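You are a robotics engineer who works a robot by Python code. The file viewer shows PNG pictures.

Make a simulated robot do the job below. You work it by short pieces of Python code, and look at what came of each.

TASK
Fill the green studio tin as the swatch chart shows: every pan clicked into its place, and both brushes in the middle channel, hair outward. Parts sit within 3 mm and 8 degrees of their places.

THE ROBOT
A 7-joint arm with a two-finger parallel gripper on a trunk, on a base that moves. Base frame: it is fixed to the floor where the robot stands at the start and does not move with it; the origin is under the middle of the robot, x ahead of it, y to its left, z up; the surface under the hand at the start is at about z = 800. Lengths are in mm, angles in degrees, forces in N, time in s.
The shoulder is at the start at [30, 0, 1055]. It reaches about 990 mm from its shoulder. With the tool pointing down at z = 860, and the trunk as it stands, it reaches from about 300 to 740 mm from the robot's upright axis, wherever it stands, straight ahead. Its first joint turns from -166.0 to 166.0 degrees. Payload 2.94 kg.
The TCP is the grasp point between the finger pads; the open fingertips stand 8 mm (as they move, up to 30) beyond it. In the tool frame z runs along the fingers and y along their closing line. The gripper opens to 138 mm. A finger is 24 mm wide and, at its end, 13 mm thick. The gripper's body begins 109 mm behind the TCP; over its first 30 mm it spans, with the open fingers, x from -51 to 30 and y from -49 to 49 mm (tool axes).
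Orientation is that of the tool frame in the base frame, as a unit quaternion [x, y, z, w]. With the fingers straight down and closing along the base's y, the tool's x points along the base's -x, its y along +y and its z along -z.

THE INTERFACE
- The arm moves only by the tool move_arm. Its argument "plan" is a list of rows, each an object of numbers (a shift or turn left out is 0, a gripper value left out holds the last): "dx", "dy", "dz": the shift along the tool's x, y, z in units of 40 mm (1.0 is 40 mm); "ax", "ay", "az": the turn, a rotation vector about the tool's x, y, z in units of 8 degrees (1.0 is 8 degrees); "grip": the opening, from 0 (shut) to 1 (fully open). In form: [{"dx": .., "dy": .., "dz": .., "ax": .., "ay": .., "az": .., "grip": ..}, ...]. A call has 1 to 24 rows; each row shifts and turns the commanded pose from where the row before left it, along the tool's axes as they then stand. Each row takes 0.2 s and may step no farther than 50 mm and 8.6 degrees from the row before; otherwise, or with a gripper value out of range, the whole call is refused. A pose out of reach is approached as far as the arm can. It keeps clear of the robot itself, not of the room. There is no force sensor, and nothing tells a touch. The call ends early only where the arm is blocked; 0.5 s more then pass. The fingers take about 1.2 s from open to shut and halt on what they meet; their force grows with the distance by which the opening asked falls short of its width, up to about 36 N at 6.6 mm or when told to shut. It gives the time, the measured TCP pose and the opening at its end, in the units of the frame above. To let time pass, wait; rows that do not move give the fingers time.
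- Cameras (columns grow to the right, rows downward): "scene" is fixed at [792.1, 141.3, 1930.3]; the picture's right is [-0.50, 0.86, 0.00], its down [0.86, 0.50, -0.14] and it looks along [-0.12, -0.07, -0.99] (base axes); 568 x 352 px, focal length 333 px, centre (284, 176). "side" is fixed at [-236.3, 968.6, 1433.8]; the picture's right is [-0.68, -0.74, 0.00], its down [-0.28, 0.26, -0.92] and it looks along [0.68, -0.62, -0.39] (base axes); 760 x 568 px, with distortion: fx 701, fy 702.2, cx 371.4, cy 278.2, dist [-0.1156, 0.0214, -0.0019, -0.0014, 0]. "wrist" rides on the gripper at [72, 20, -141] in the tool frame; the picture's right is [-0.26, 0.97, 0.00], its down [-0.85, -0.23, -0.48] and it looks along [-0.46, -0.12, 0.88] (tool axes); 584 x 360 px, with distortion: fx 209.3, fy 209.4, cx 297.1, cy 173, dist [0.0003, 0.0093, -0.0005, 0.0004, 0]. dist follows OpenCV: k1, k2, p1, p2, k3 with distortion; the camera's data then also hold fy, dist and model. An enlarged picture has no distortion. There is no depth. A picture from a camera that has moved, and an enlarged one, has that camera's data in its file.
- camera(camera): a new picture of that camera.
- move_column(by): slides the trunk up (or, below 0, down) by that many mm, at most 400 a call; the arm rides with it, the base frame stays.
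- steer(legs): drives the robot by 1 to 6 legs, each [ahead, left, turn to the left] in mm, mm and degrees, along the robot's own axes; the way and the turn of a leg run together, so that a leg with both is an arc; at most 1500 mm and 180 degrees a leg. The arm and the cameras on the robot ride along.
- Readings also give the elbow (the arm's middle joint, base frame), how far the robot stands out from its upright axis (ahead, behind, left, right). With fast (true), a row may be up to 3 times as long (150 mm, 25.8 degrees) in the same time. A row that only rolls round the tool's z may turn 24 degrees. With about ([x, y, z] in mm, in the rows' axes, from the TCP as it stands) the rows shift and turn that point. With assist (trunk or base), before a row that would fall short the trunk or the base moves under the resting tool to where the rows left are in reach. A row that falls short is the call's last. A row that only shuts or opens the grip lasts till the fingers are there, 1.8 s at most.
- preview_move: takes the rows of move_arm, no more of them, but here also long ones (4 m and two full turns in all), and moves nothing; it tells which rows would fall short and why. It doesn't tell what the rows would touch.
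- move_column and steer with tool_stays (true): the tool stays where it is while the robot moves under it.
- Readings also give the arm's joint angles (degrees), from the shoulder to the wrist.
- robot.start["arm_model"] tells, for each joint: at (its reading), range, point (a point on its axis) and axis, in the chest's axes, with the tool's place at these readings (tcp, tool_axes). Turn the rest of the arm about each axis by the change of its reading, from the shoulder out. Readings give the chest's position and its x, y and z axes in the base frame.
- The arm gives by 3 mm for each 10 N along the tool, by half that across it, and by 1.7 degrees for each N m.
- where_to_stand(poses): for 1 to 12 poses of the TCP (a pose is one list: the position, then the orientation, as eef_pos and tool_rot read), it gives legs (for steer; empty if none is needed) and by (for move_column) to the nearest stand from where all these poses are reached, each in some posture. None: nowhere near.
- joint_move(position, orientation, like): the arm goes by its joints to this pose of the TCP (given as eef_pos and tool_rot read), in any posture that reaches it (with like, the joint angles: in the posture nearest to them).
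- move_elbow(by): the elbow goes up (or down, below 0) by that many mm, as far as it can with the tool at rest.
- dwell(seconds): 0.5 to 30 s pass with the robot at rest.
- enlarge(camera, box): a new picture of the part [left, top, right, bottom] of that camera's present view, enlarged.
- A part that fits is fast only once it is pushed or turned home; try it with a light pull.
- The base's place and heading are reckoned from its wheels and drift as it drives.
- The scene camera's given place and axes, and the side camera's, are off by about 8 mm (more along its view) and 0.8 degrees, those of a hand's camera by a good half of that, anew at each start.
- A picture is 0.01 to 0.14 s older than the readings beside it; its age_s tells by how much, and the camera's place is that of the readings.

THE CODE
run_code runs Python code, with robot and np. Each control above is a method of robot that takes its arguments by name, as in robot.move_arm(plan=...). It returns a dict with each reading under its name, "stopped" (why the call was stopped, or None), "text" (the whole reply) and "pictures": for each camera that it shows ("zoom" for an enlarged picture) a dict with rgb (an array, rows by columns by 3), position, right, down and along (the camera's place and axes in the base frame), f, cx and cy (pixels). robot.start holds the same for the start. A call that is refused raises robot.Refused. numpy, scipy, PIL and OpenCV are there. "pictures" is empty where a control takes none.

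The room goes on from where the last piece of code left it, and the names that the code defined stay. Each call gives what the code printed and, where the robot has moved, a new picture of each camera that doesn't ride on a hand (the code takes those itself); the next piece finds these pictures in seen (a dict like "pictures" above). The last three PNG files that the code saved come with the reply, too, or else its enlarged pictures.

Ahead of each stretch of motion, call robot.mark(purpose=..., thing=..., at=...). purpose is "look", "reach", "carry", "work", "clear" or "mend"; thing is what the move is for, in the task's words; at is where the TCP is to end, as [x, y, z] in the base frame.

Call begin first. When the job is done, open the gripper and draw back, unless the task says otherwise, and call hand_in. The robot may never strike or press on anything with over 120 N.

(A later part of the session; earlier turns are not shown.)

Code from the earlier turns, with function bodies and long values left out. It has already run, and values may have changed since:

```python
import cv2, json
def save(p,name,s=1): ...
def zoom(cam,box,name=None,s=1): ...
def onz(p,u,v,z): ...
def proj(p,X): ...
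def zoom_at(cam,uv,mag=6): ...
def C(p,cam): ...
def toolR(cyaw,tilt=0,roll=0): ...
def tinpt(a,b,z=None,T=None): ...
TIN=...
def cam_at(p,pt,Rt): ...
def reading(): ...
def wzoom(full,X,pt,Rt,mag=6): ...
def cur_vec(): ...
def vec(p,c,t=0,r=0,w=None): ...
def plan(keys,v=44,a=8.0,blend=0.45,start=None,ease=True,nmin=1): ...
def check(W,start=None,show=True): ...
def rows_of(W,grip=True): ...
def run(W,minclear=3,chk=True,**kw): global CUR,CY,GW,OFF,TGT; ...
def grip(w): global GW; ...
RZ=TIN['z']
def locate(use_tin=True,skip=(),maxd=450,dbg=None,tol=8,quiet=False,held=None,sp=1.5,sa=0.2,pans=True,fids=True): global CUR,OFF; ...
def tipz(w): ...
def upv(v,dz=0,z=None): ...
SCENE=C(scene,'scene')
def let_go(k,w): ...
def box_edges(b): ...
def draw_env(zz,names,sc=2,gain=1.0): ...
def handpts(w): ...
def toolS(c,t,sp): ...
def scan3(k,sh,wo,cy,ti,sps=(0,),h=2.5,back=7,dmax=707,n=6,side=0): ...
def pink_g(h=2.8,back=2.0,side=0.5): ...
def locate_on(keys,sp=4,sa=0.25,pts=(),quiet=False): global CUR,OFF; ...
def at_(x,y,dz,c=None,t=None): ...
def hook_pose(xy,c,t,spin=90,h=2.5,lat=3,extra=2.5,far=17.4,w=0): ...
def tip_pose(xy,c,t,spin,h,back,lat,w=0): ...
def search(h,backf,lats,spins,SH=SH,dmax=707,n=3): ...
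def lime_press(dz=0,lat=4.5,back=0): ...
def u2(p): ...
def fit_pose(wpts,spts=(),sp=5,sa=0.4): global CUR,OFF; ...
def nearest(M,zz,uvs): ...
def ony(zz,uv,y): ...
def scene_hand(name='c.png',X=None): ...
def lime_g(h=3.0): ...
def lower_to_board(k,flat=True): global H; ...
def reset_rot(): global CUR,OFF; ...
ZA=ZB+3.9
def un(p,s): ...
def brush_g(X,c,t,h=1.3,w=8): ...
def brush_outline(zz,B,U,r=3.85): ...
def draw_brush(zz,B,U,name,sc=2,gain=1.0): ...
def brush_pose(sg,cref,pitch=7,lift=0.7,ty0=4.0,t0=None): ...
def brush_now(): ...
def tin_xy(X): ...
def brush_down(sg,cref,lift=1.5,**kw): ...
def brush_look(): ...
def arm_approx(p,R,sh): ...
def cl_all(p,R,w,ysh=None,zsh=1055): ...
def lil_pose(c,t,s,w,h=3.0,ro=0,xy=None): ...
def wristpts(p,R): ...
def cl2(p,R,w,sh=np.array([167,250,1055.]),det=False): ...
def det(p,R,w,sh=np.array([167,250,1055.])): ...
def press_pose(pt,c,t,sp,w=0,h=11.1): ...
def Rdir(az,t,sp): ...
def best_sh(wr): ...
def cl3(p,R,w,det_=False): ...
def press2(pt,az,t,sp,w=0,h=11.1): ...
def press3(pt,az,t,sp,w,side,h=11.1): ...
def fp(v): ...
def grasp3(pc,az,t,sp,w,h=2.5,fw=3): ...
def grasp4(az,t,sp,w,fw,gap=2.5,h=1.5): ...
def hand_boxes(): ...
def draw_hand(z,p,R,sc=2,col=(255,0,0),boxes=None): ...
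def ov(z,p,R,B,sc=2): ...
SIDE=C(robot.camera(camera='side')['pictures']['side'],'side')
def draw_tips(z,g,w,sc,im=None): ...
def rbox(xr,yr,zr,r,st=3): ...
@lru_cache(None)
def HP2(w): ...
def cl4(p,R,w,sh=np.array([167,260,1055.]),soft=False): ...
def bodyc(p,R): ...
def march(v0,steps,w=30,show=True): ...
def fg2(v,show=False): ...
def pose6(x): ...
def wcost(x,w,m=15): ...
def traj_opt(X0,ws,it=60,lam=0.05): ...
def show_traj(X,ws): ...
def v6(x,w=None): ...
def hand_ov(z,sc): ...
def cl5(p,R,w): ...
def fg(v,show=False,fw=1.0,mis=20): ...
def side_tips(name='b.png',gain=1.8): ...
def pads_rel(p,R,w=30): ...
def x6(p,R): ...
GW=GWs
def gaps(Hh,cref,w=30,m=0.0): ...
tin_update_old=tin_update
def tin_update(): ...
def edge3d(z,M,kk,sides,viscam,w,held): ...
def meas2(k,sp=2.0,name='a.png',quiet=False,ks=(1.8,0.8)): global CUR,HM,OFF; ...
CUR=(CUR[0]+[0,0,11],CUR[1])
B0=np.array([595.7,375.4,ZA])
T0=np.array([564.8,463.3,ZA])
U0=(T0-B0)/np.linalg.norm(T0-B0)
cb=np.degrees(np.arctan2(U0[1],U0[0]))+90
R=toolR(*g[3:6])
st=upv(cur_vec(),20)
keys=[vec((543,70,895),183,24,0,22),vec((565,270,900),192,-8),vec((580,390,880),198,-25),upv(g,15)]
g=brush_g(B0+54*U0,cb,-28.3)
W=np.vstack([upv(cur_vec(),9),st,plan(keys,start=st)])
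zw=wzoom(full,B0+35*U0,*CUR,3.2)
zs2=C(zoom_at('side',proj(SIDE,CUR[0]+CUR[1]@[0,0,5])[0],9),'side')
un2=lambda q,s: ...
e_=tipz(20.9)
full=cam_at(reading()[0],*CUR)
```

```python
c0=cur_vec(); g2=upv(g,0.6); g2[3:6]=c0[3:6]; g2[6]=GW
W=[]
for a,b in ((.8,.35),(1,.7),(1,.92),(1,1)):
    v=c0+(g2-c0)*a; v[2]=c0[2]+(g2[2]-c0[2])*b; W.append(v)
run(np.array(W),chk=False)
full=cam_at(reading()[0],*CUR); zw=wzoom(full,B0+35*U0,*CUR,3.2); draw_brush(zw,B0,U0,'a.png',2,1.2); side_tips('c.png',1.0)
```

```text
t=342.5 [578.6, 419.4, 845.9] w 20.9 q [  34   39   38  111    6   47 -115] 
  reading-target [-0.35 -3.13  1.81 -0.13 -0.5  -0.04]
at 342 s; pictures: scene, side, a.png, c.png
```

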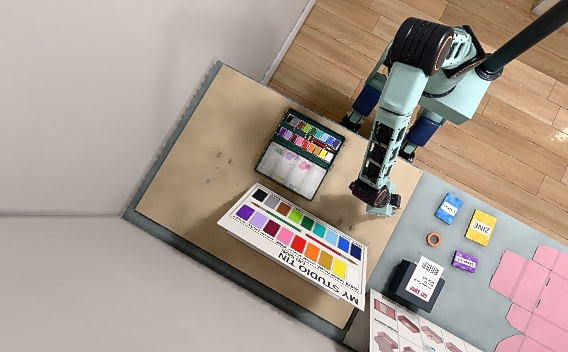

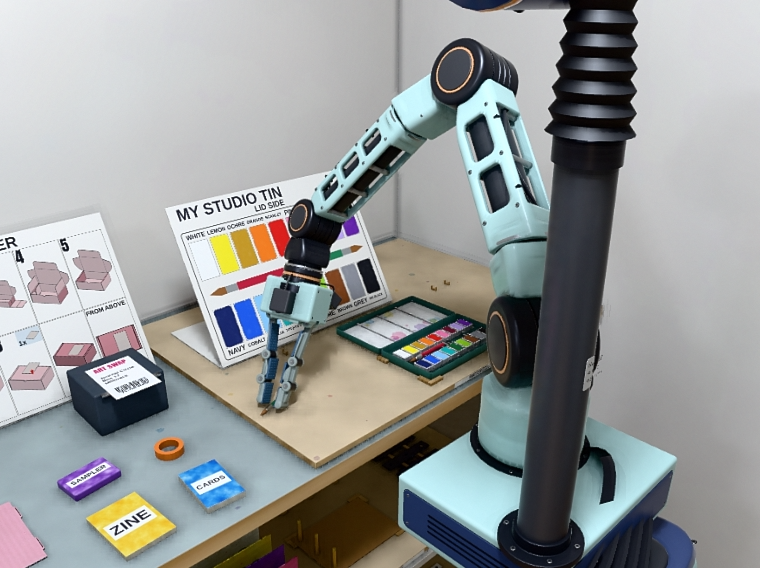

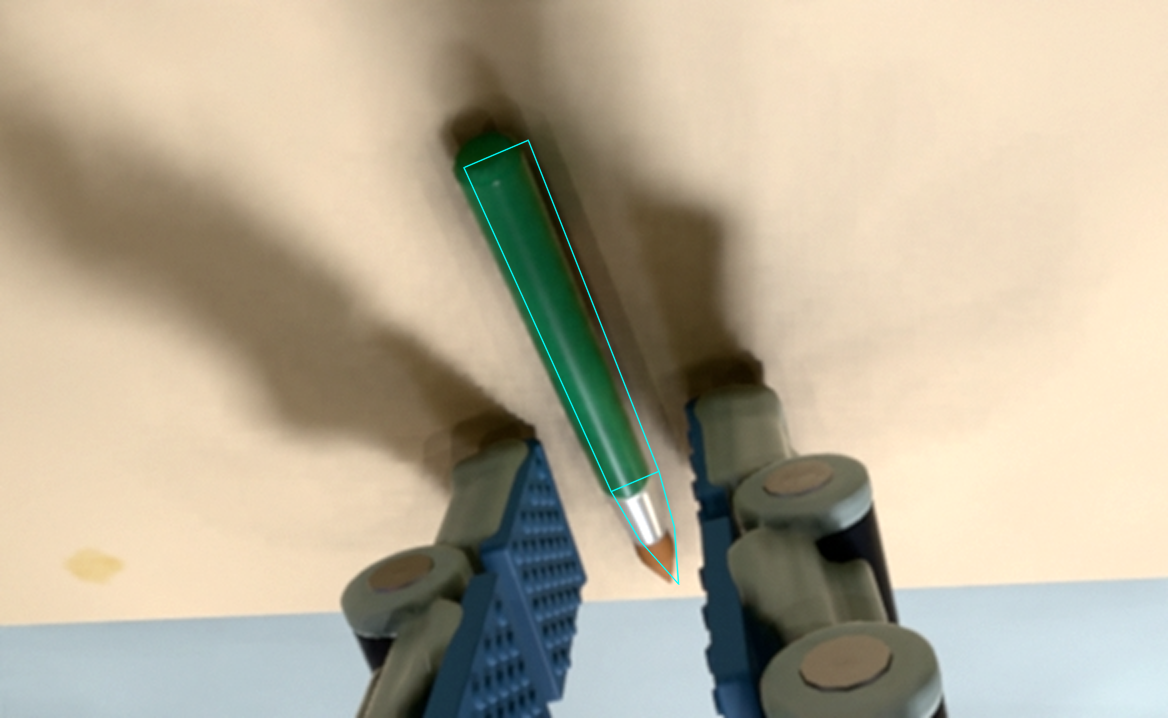

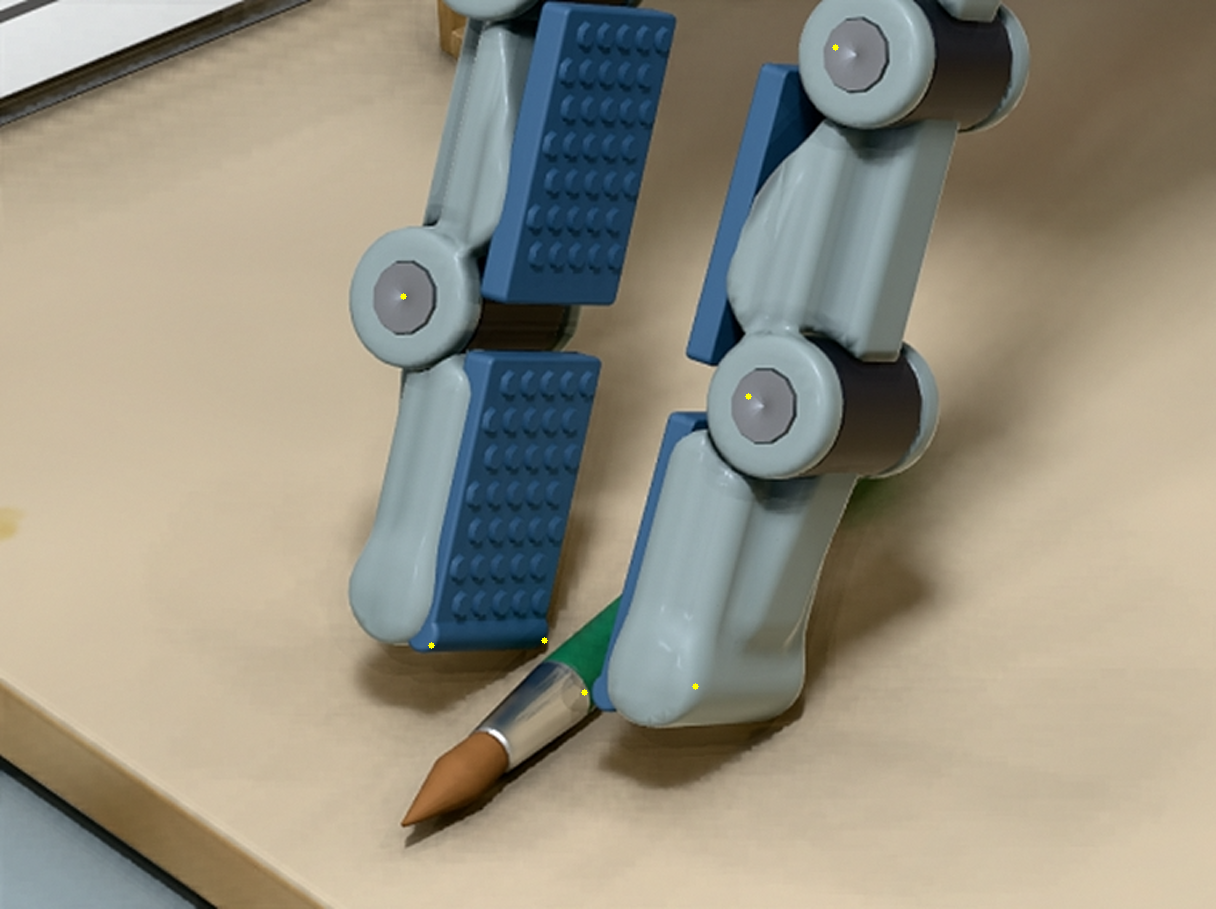

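```python
zs2=C(zoom_at('side',proj(SIDE,CUR[0]+CUR[1]@[0,0,5])[0],9),'side')
fit_pose([(B0,zw,un2((488,157),2),0.4),(T0,zw,un2((671,581),2),0.5)],[(np.array([-13.6,0,e_-37]),zs2,un2((584.5,351.5),1.6),0.3)],sp=1.5,sa=0.2)
grip(0)
full=cam_at(reading()[0],*CUR); zw=wzoom(full,B0+35*U0,*CUR,3.2); draw_brush(zw,B0,U0,'a.png',2,1.2)
zs3=C(zoom_at('side',proj(SIDE,B0+50*U0)[0],9),'side'); draw_brush(zs3,B0,U0,'c.png',1.5)
```

```text
pose [578.67 420.07 843.95] [199.94 -28.73   0.45] shift [-1.24 -0.24 -0.08  0.15 -0.03  0.07] sd [0.26 0.26 0.27 0.19 0.19 0.18] res [-0.9 -0.4  0.2  2.  -0.8 -0.8]
t=343.2 [578.7, 419.4, 845.8] w 7.7 q [  34   39   38  111    6   47 -115]
at 343 s; pictures: scene, side, a.png, c.png
```

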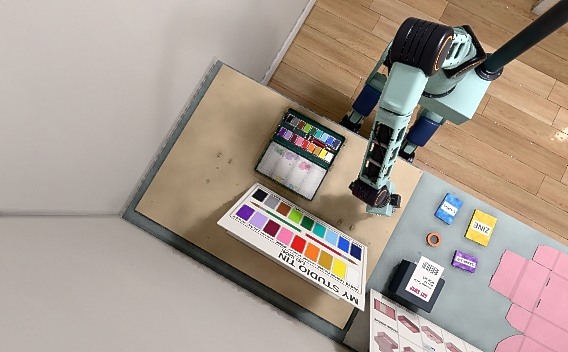

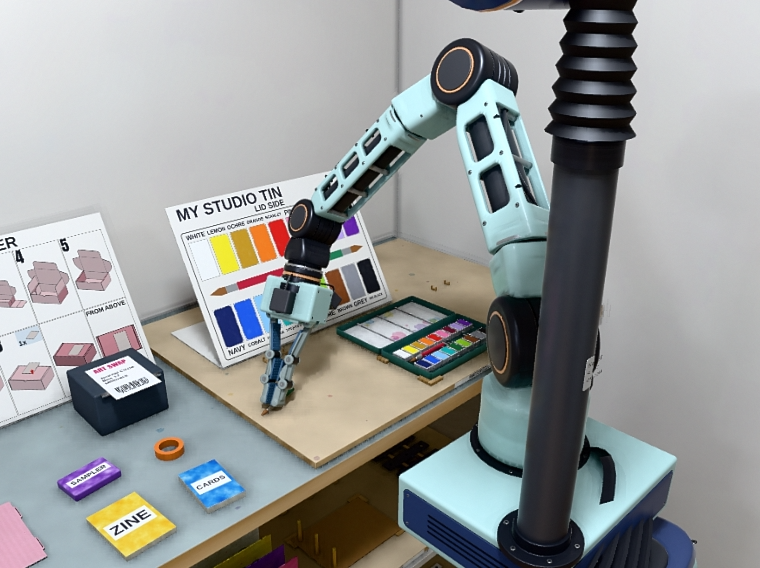

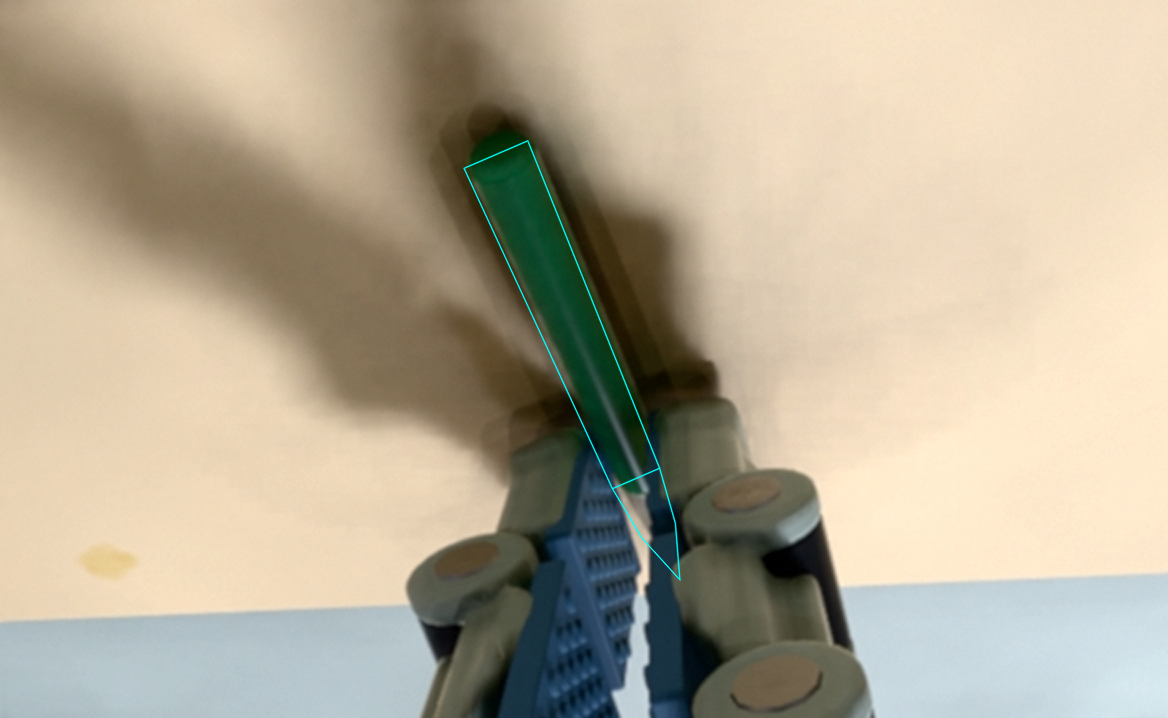

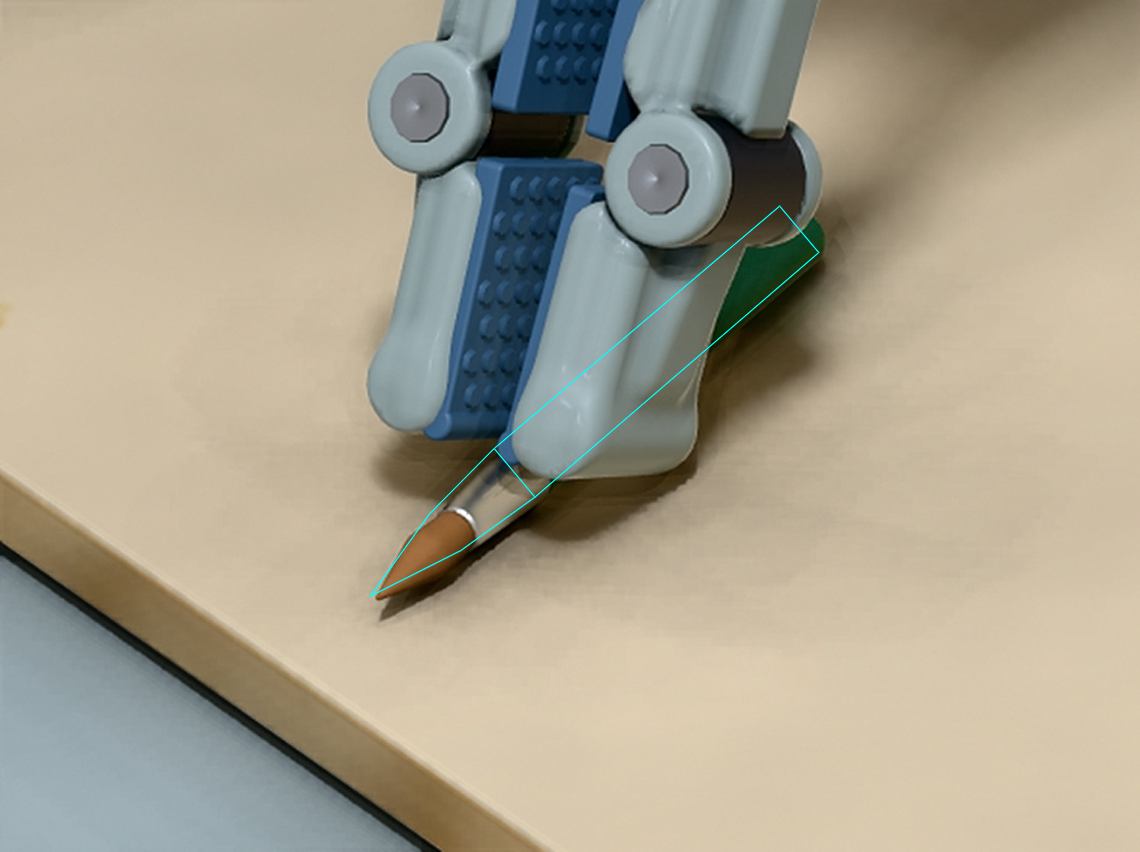

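```python
Bh=onz(zw,*un2((501,154),2),ZA); Th=onz(zs3,*un2((377,599),1.5),ZA); Uh=(Th-Bh)/np.linalg.norm(Th-Bh); print(Bh,Th,np.linalg.norm(Th-Bh))
HB=(CUR[1].T@(Bh-CUR[0]),CUR[1].T@Uh); print(HB,'y at the pads',(HB[0]+54*HB[1])[1])
tg=brush_pose(-1,1,lift=0.7,ty0=5,t0=-35); print(tg)
reset_rot()
keys=[upv(cur_vec(),32),vec((592,345,912),152,-20),vec((575,205,918),82,-17),vec((530,85,905),22,-29),upv(tg,34),upv(tg,17)]
W=plan(keys); print(len(W)); check(W)
Ps=np.array([HB[0]+s*HB[1] for s in (0,93)]); print('lowest brush point',[round((Ps@toolR(*w_[3:6]).T+w_[:3])[:,2].min()-3.9) for w_ in W])
print(robot.preview_move(plan=rows_of(W)[:24])['text']); print(robot.preview_move(plan=rows_of(W[(len(W)+1)%2::2]))['text'])
```

```text
[595.09 375.38 815.35] [563.93 462.24 815.35] 92.28394948986983
(array([55.5 , -0.17,  2.2 ]), array([-0.88,  0.  ,  0.48])) y at the pads -0.16379626140005452
[514.59  33.13 858.01   1.16 -35.73   0.      nan]
27
check rows 27 {} low 825.4 ik 0.0 d 345..459 q [ -5.  25. -31. 127. -52.  26. 114.]
lowest brush point [834, 847, 854, 859, 863, 867, 870, 872, 873, 874, 875, 875, 876, 876, 876, 876, 876, 875, 875, 874, 874, 873, 872, 867, 860, 852, 837]
every row is in reach
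every row is in reach
at 343 s; pictures: scene, side
```

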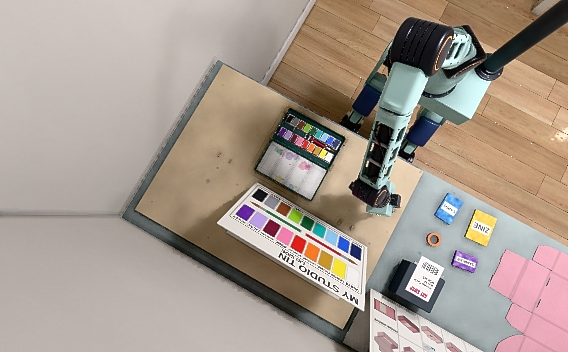

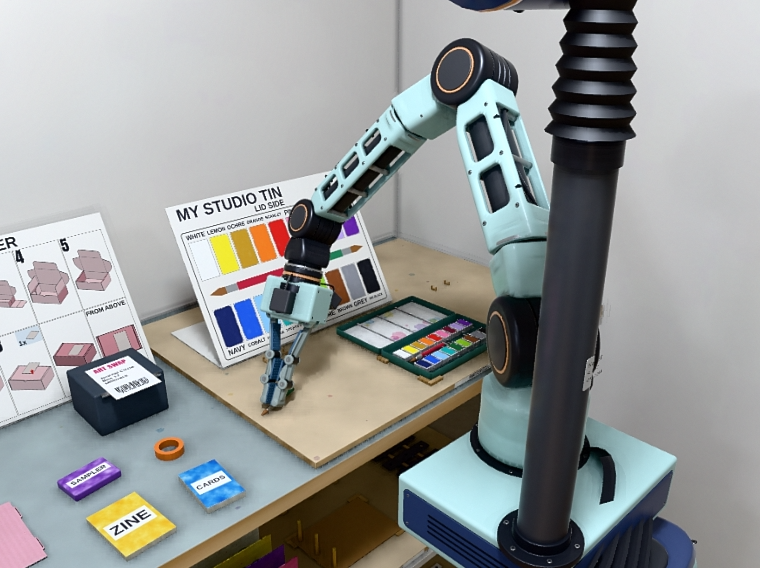

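```python
tin_update_old(); print(TIN)
tg=brush_pose(-1,1,lift=0.7,ty0=5,t0=-35)
robot.mark(purpose='carry',thing='green brush',at=list(tg[:3]))
keys[-2:]=[upv(tg,35),upv(tg,19)]; W=plan(keys); run(W,minclear=20)
brush_look(); save(reading()[0],'b.png',1.6)
```

```text
tin moved [0.02 0.29 0.07] 188
  tin moved [-0.03  0.23 -0.01] 149
{'x': np.float64(513.4137595047708), 'y': np.float64(82.42091497971072), 'yaw': np.float64(1.2265984398598035), 'z': 818.9093697023685, 'pitch': 22.146267630058816, 'row': 26.162961292813797, 'hl': 16.550959008843936}
check rows 27 {} low 825.4 ik 0.0 d 345..459 q [ -5.  25. -31. 127. -52.  26. 114.]
t=346.5 [574.4, 228.7, 917.1] w 7.7 q [ 31   8  14 130  11  26 -31] 
t=349.5 [512.9, 31.2, 878.4] w 7.7 q [ -5  24 -30 127 -54  26 116] 
  reading-target [ 4.16  1.81 -2.46 -0.25 -0.21 -0.36]
  located [512.23  31.63 877.34] [  1.08 -35.83  -0.1 ] shift [-2.4  -2.03  0.33] sd [0.17 0.19 0.23] ['scarlet', 'dgreen', 'orange', 'turq', 'pblue', 'brown', 'pink', 'lime', 'maroon', 'lilac'] fid 0 tin [] rms 0.44
[-2.33 -7.04 24.16] [ -2.47 -98.33  35.54] tips over rims 20.0
at 349 s; pictures: scene, side, c.png, a.png, b.png
```

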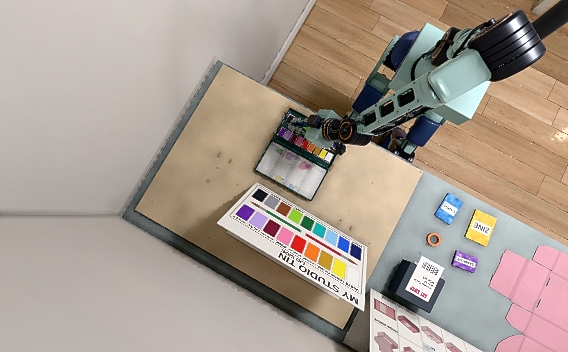

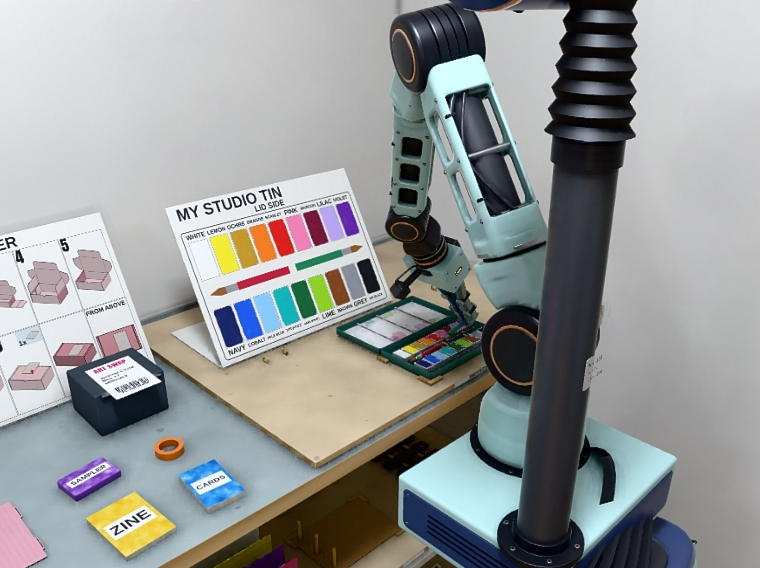

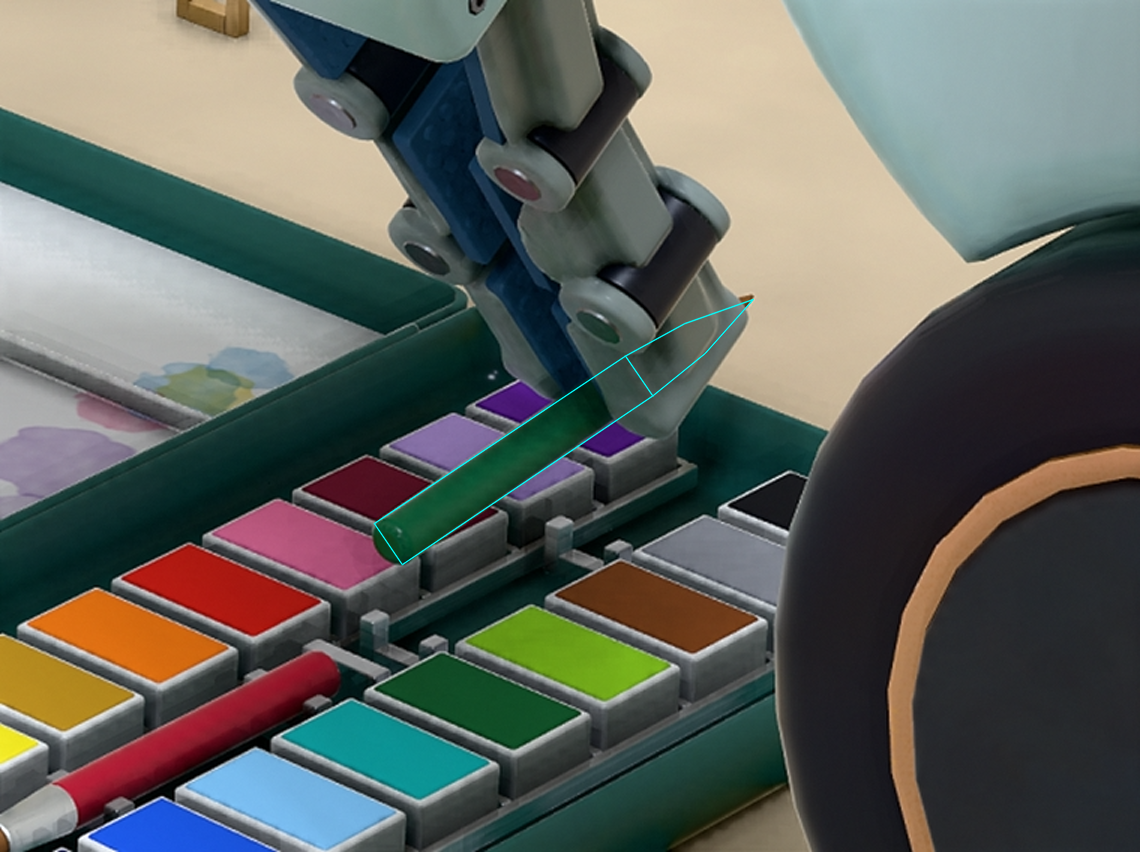

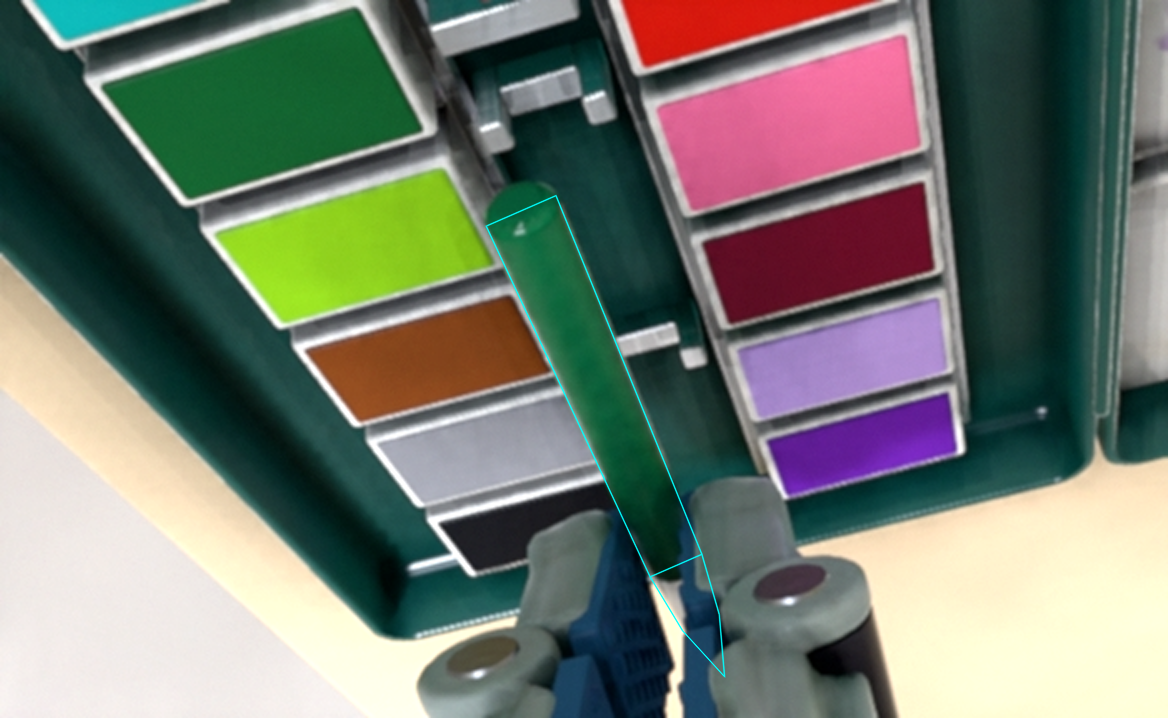

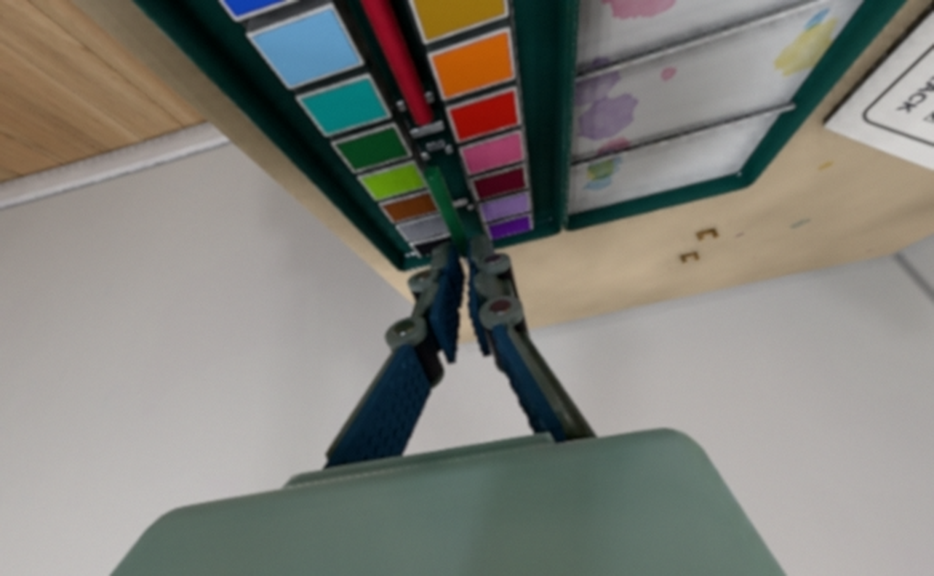

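```python
brush_down(-1,1,lift=1.5,ty0=4.7)
```

```text
t=350.7 [515.3, 33.4, 859.9] w 7.7 q [ -6  28 -31 127 -55  24 119] 
  reading-target [-0.64 -1.38  1.75 -0.28 -0.12 -0.03]
  located [514.49  33.71 858.26] [  0.95 -35.78  -0.19] shift [-0.12 -0.25 -0.55] sd [0.18 0.22 0.29] ['scarlet', 'dgreen', 'orange', 'turq', 'pblue', 'pink', 'lime'] fid 0 tin [] rms 0.38
[ 0.08 -4.98  5.11] [ -0.21 -96.28  16.41] tips over rims 0.9
at 351 s; pictures: scene, side, c.png, a.png
```

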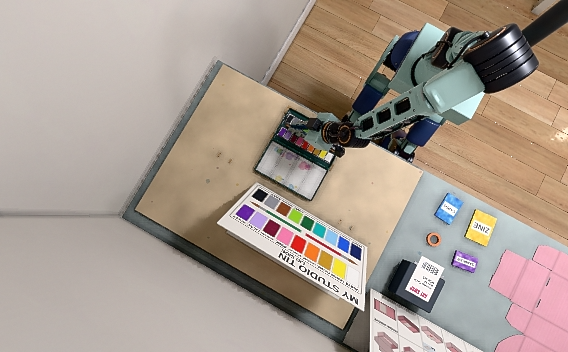

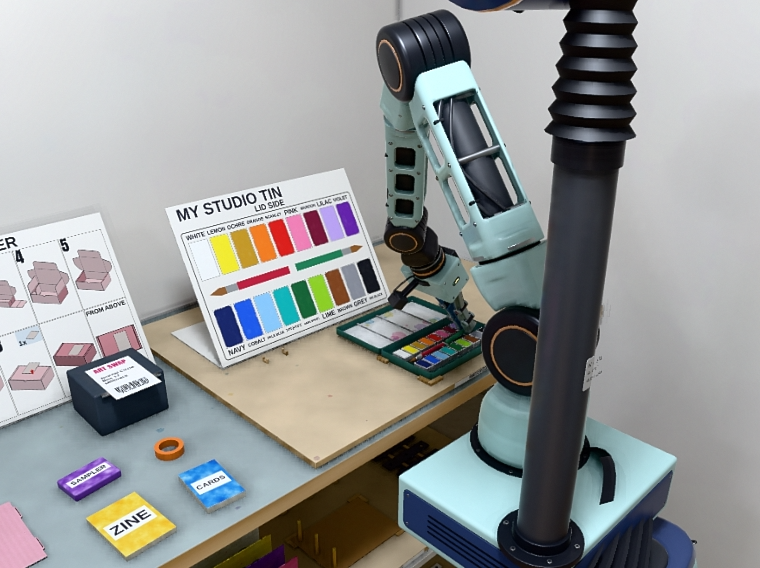

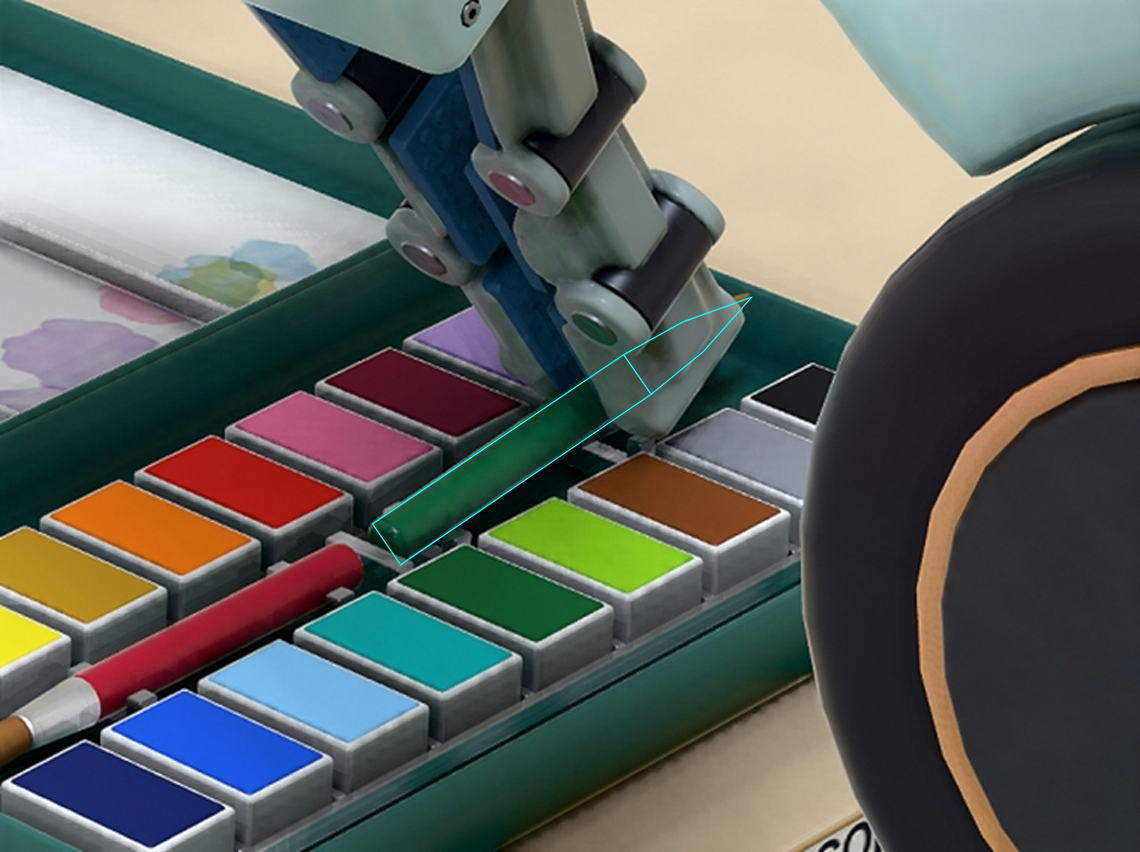

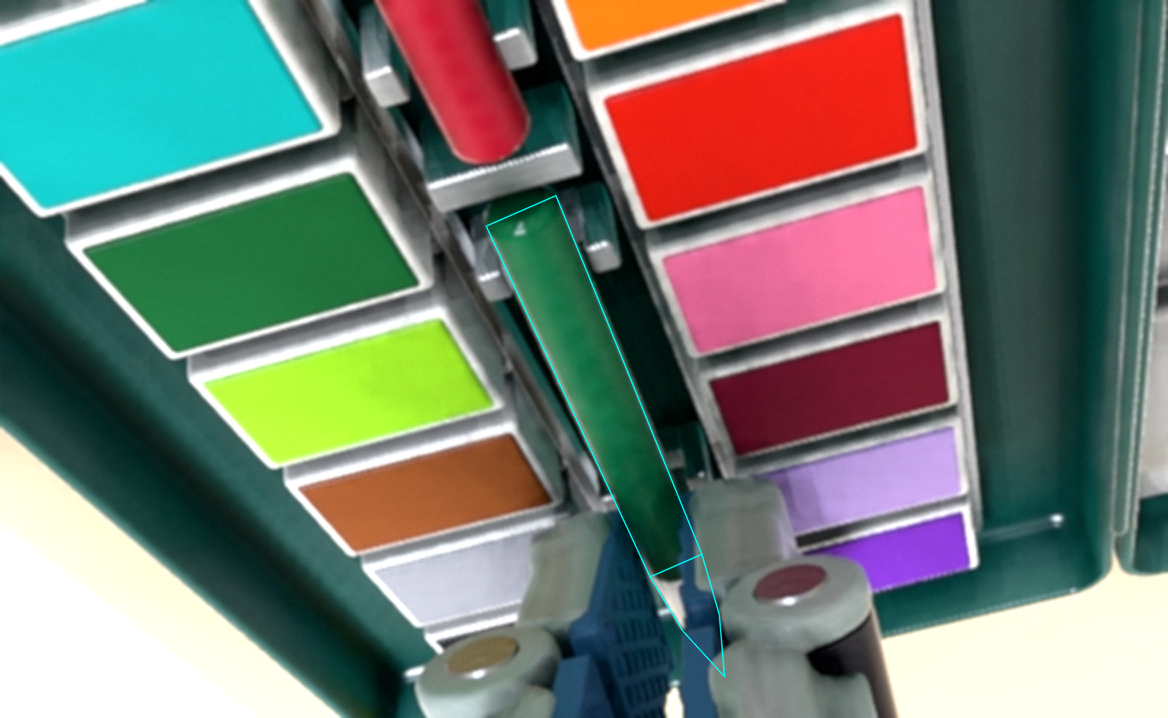

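```python
robot.mark(purpose='clear',thing='green brush',at=list(CUR[0]))
grip(12.5)
full=cam_at(reading()[0],*CUR); b_=np.array([np.sin(np.radians(TIN['yaw'])),-np.cos(np.radians(TIN['yaw'])),0]); Bn=tinpt(0,-5); Bn[2]=RZ+2.2
draw_brush(C(zoom_at('side',proj(SIDE,Bn+30*b_)[0],8),'side'),Bn,b_,'c.png',1.5); draw_brush(wzoom(full,Bn+22*b_,*CUR,3.5),Bn,b_,'a.png',2,1.3)
```

```text
t=351.5 [514.7, 33.1, 860.0] w 12.6 q [ -6  28 -31 127 -55  24 119]
at 352 s; pictures: scene, side, c.png, a.png
```

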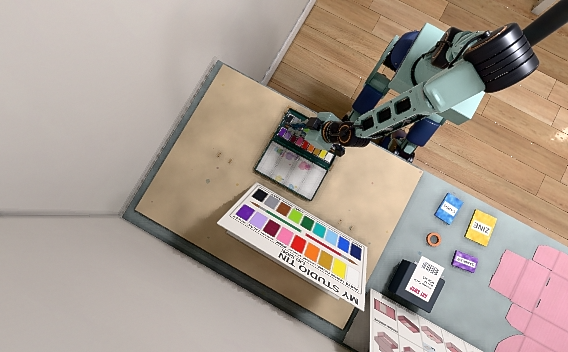

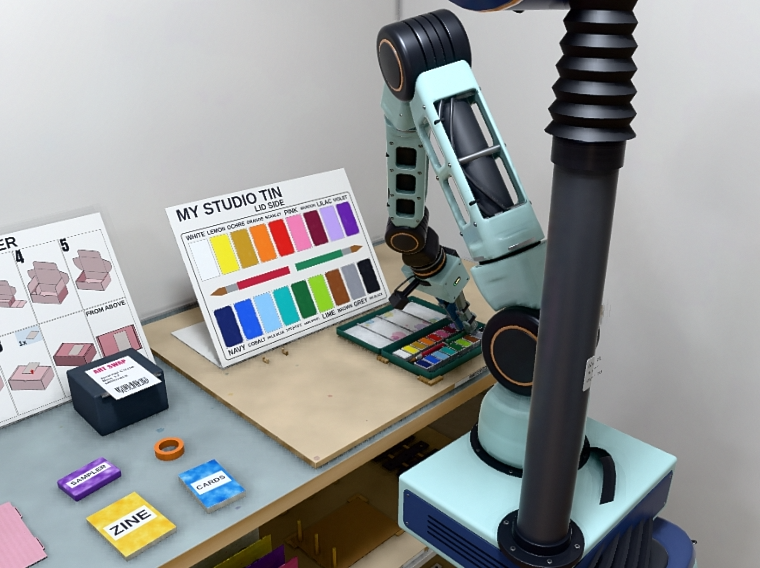

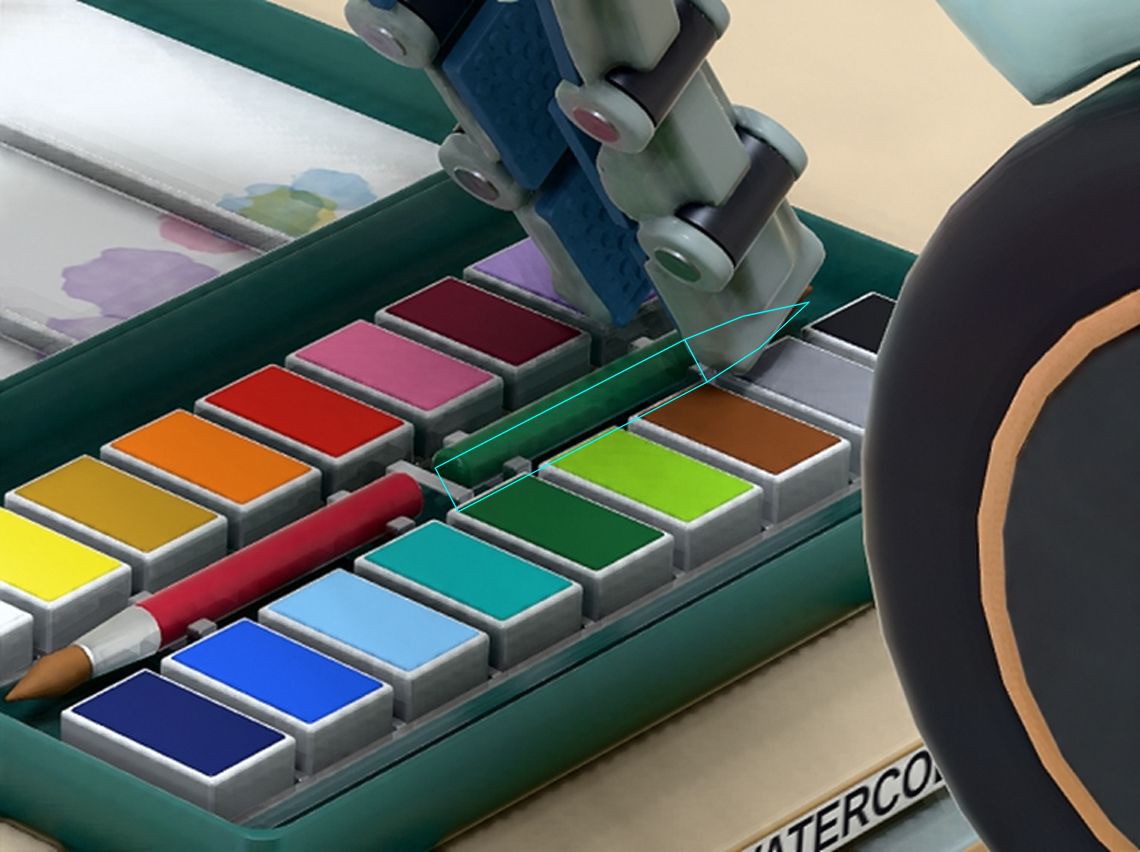

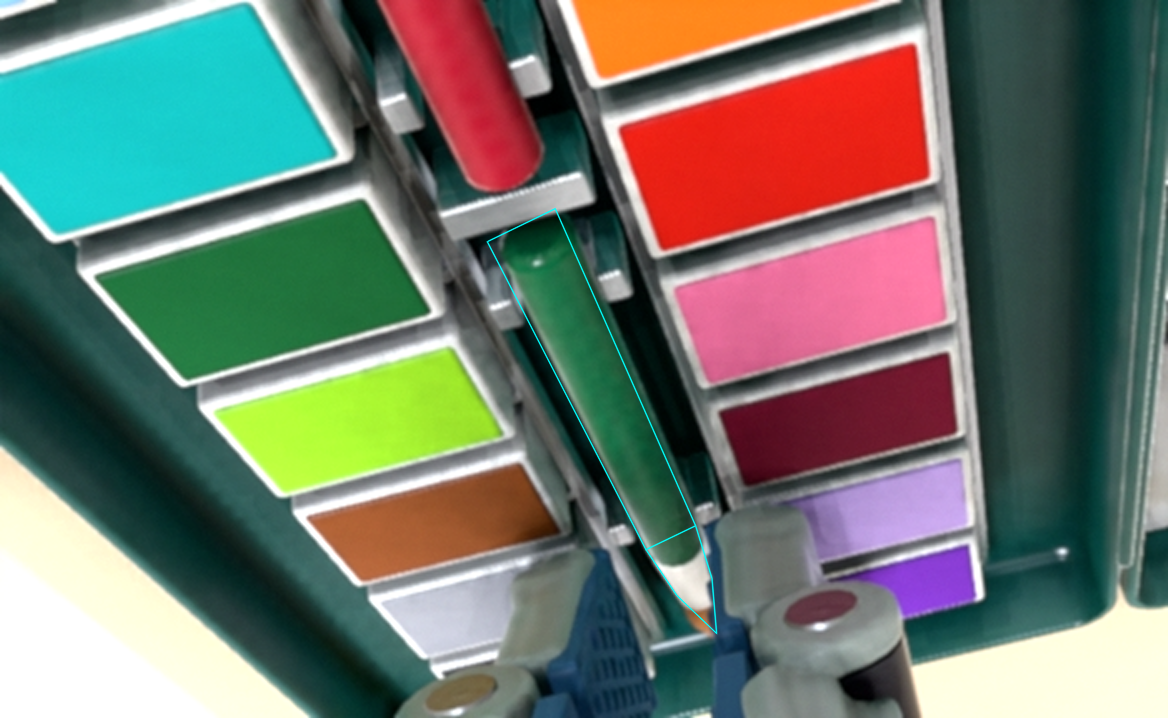

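```python
c0=cur_vec(); end=vec((520,290,965),8,-8,0,90)
robot.mark(purpose='clear',thing='green studio tin',at=list(end[:3]))
W=plan([upv(c0,42),vec((516,130,950),4,-25,0,90),end]); W[:2,6]=GW; print(np.round(W[:,:3]).tolist(),W[:,6])
run(W,minclear=20)
z=tin_update_old(); print(TIN)
zc=C(zoom('scene',[262,100,356,172]),'scene'); save(cv2.resize(zc['rgb'],None,fx=2.4,fy=2.4,interpolation=cv2.INTER_CUBIC),'a.png')
zs=C(zoom('side',[380,300,500,390]),'side'); save(cv2.resize(zs['rgb'],None,fx=1.7,fy=1.7,interpolation=cv2.INTER_CUBIC),'b.png')
z3=zoom('scene',[210,175,385,320]); save(cv2.resize(z3['rgb'],None,fx=2.2,fy=2.2,interpolation=cv2.INTER_CUBIC),'c.png')
```

```text
[[514.0, 34.0, 880.0], [515.0, 57.0, 910.0], [515.0, 91.0, 930.0], [516.0, 128.0, 943.0], [517.0, 166.0, 951.0], [518.0, 204.0, 957.0], [519.0, 243.0, 961.0], [520.0, 274.0, 964.0], [520.0, 290.0, 965.0]] [12.5  12.5  58.25 76.7  85.8  89.52 90.   90.   90.  ]
check rows 9 {} low 838.5 ik 0.0 d 382..399 q [ -9.   4. -10. 123.  -9.  52.  87.]
t=353.7 [520.8, 290.9, 968.4] w 89.9 q [-11   3 -11 123 -10  53  88] 
  reading-target [-0.8   1.68  0.68  0.21 -0.21 -0.09]
  tin moved [ 0.06 -0.19 -0.03] 164
  tin moved [-0.02  0.27  0.02] 114
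{'x': np.float64(513.4472769460333), 'y': np.float64(82.49745968681245), 'yaw': np.float64(1.216345634884133), 'z': 818.9093697023685, 'pitch': 22.146267630058816, 'row': 26.162961292813797, 'hl': 16.550959008843936}
at 354 s; pictures: scene, side, a.png, b.png, c.png
```

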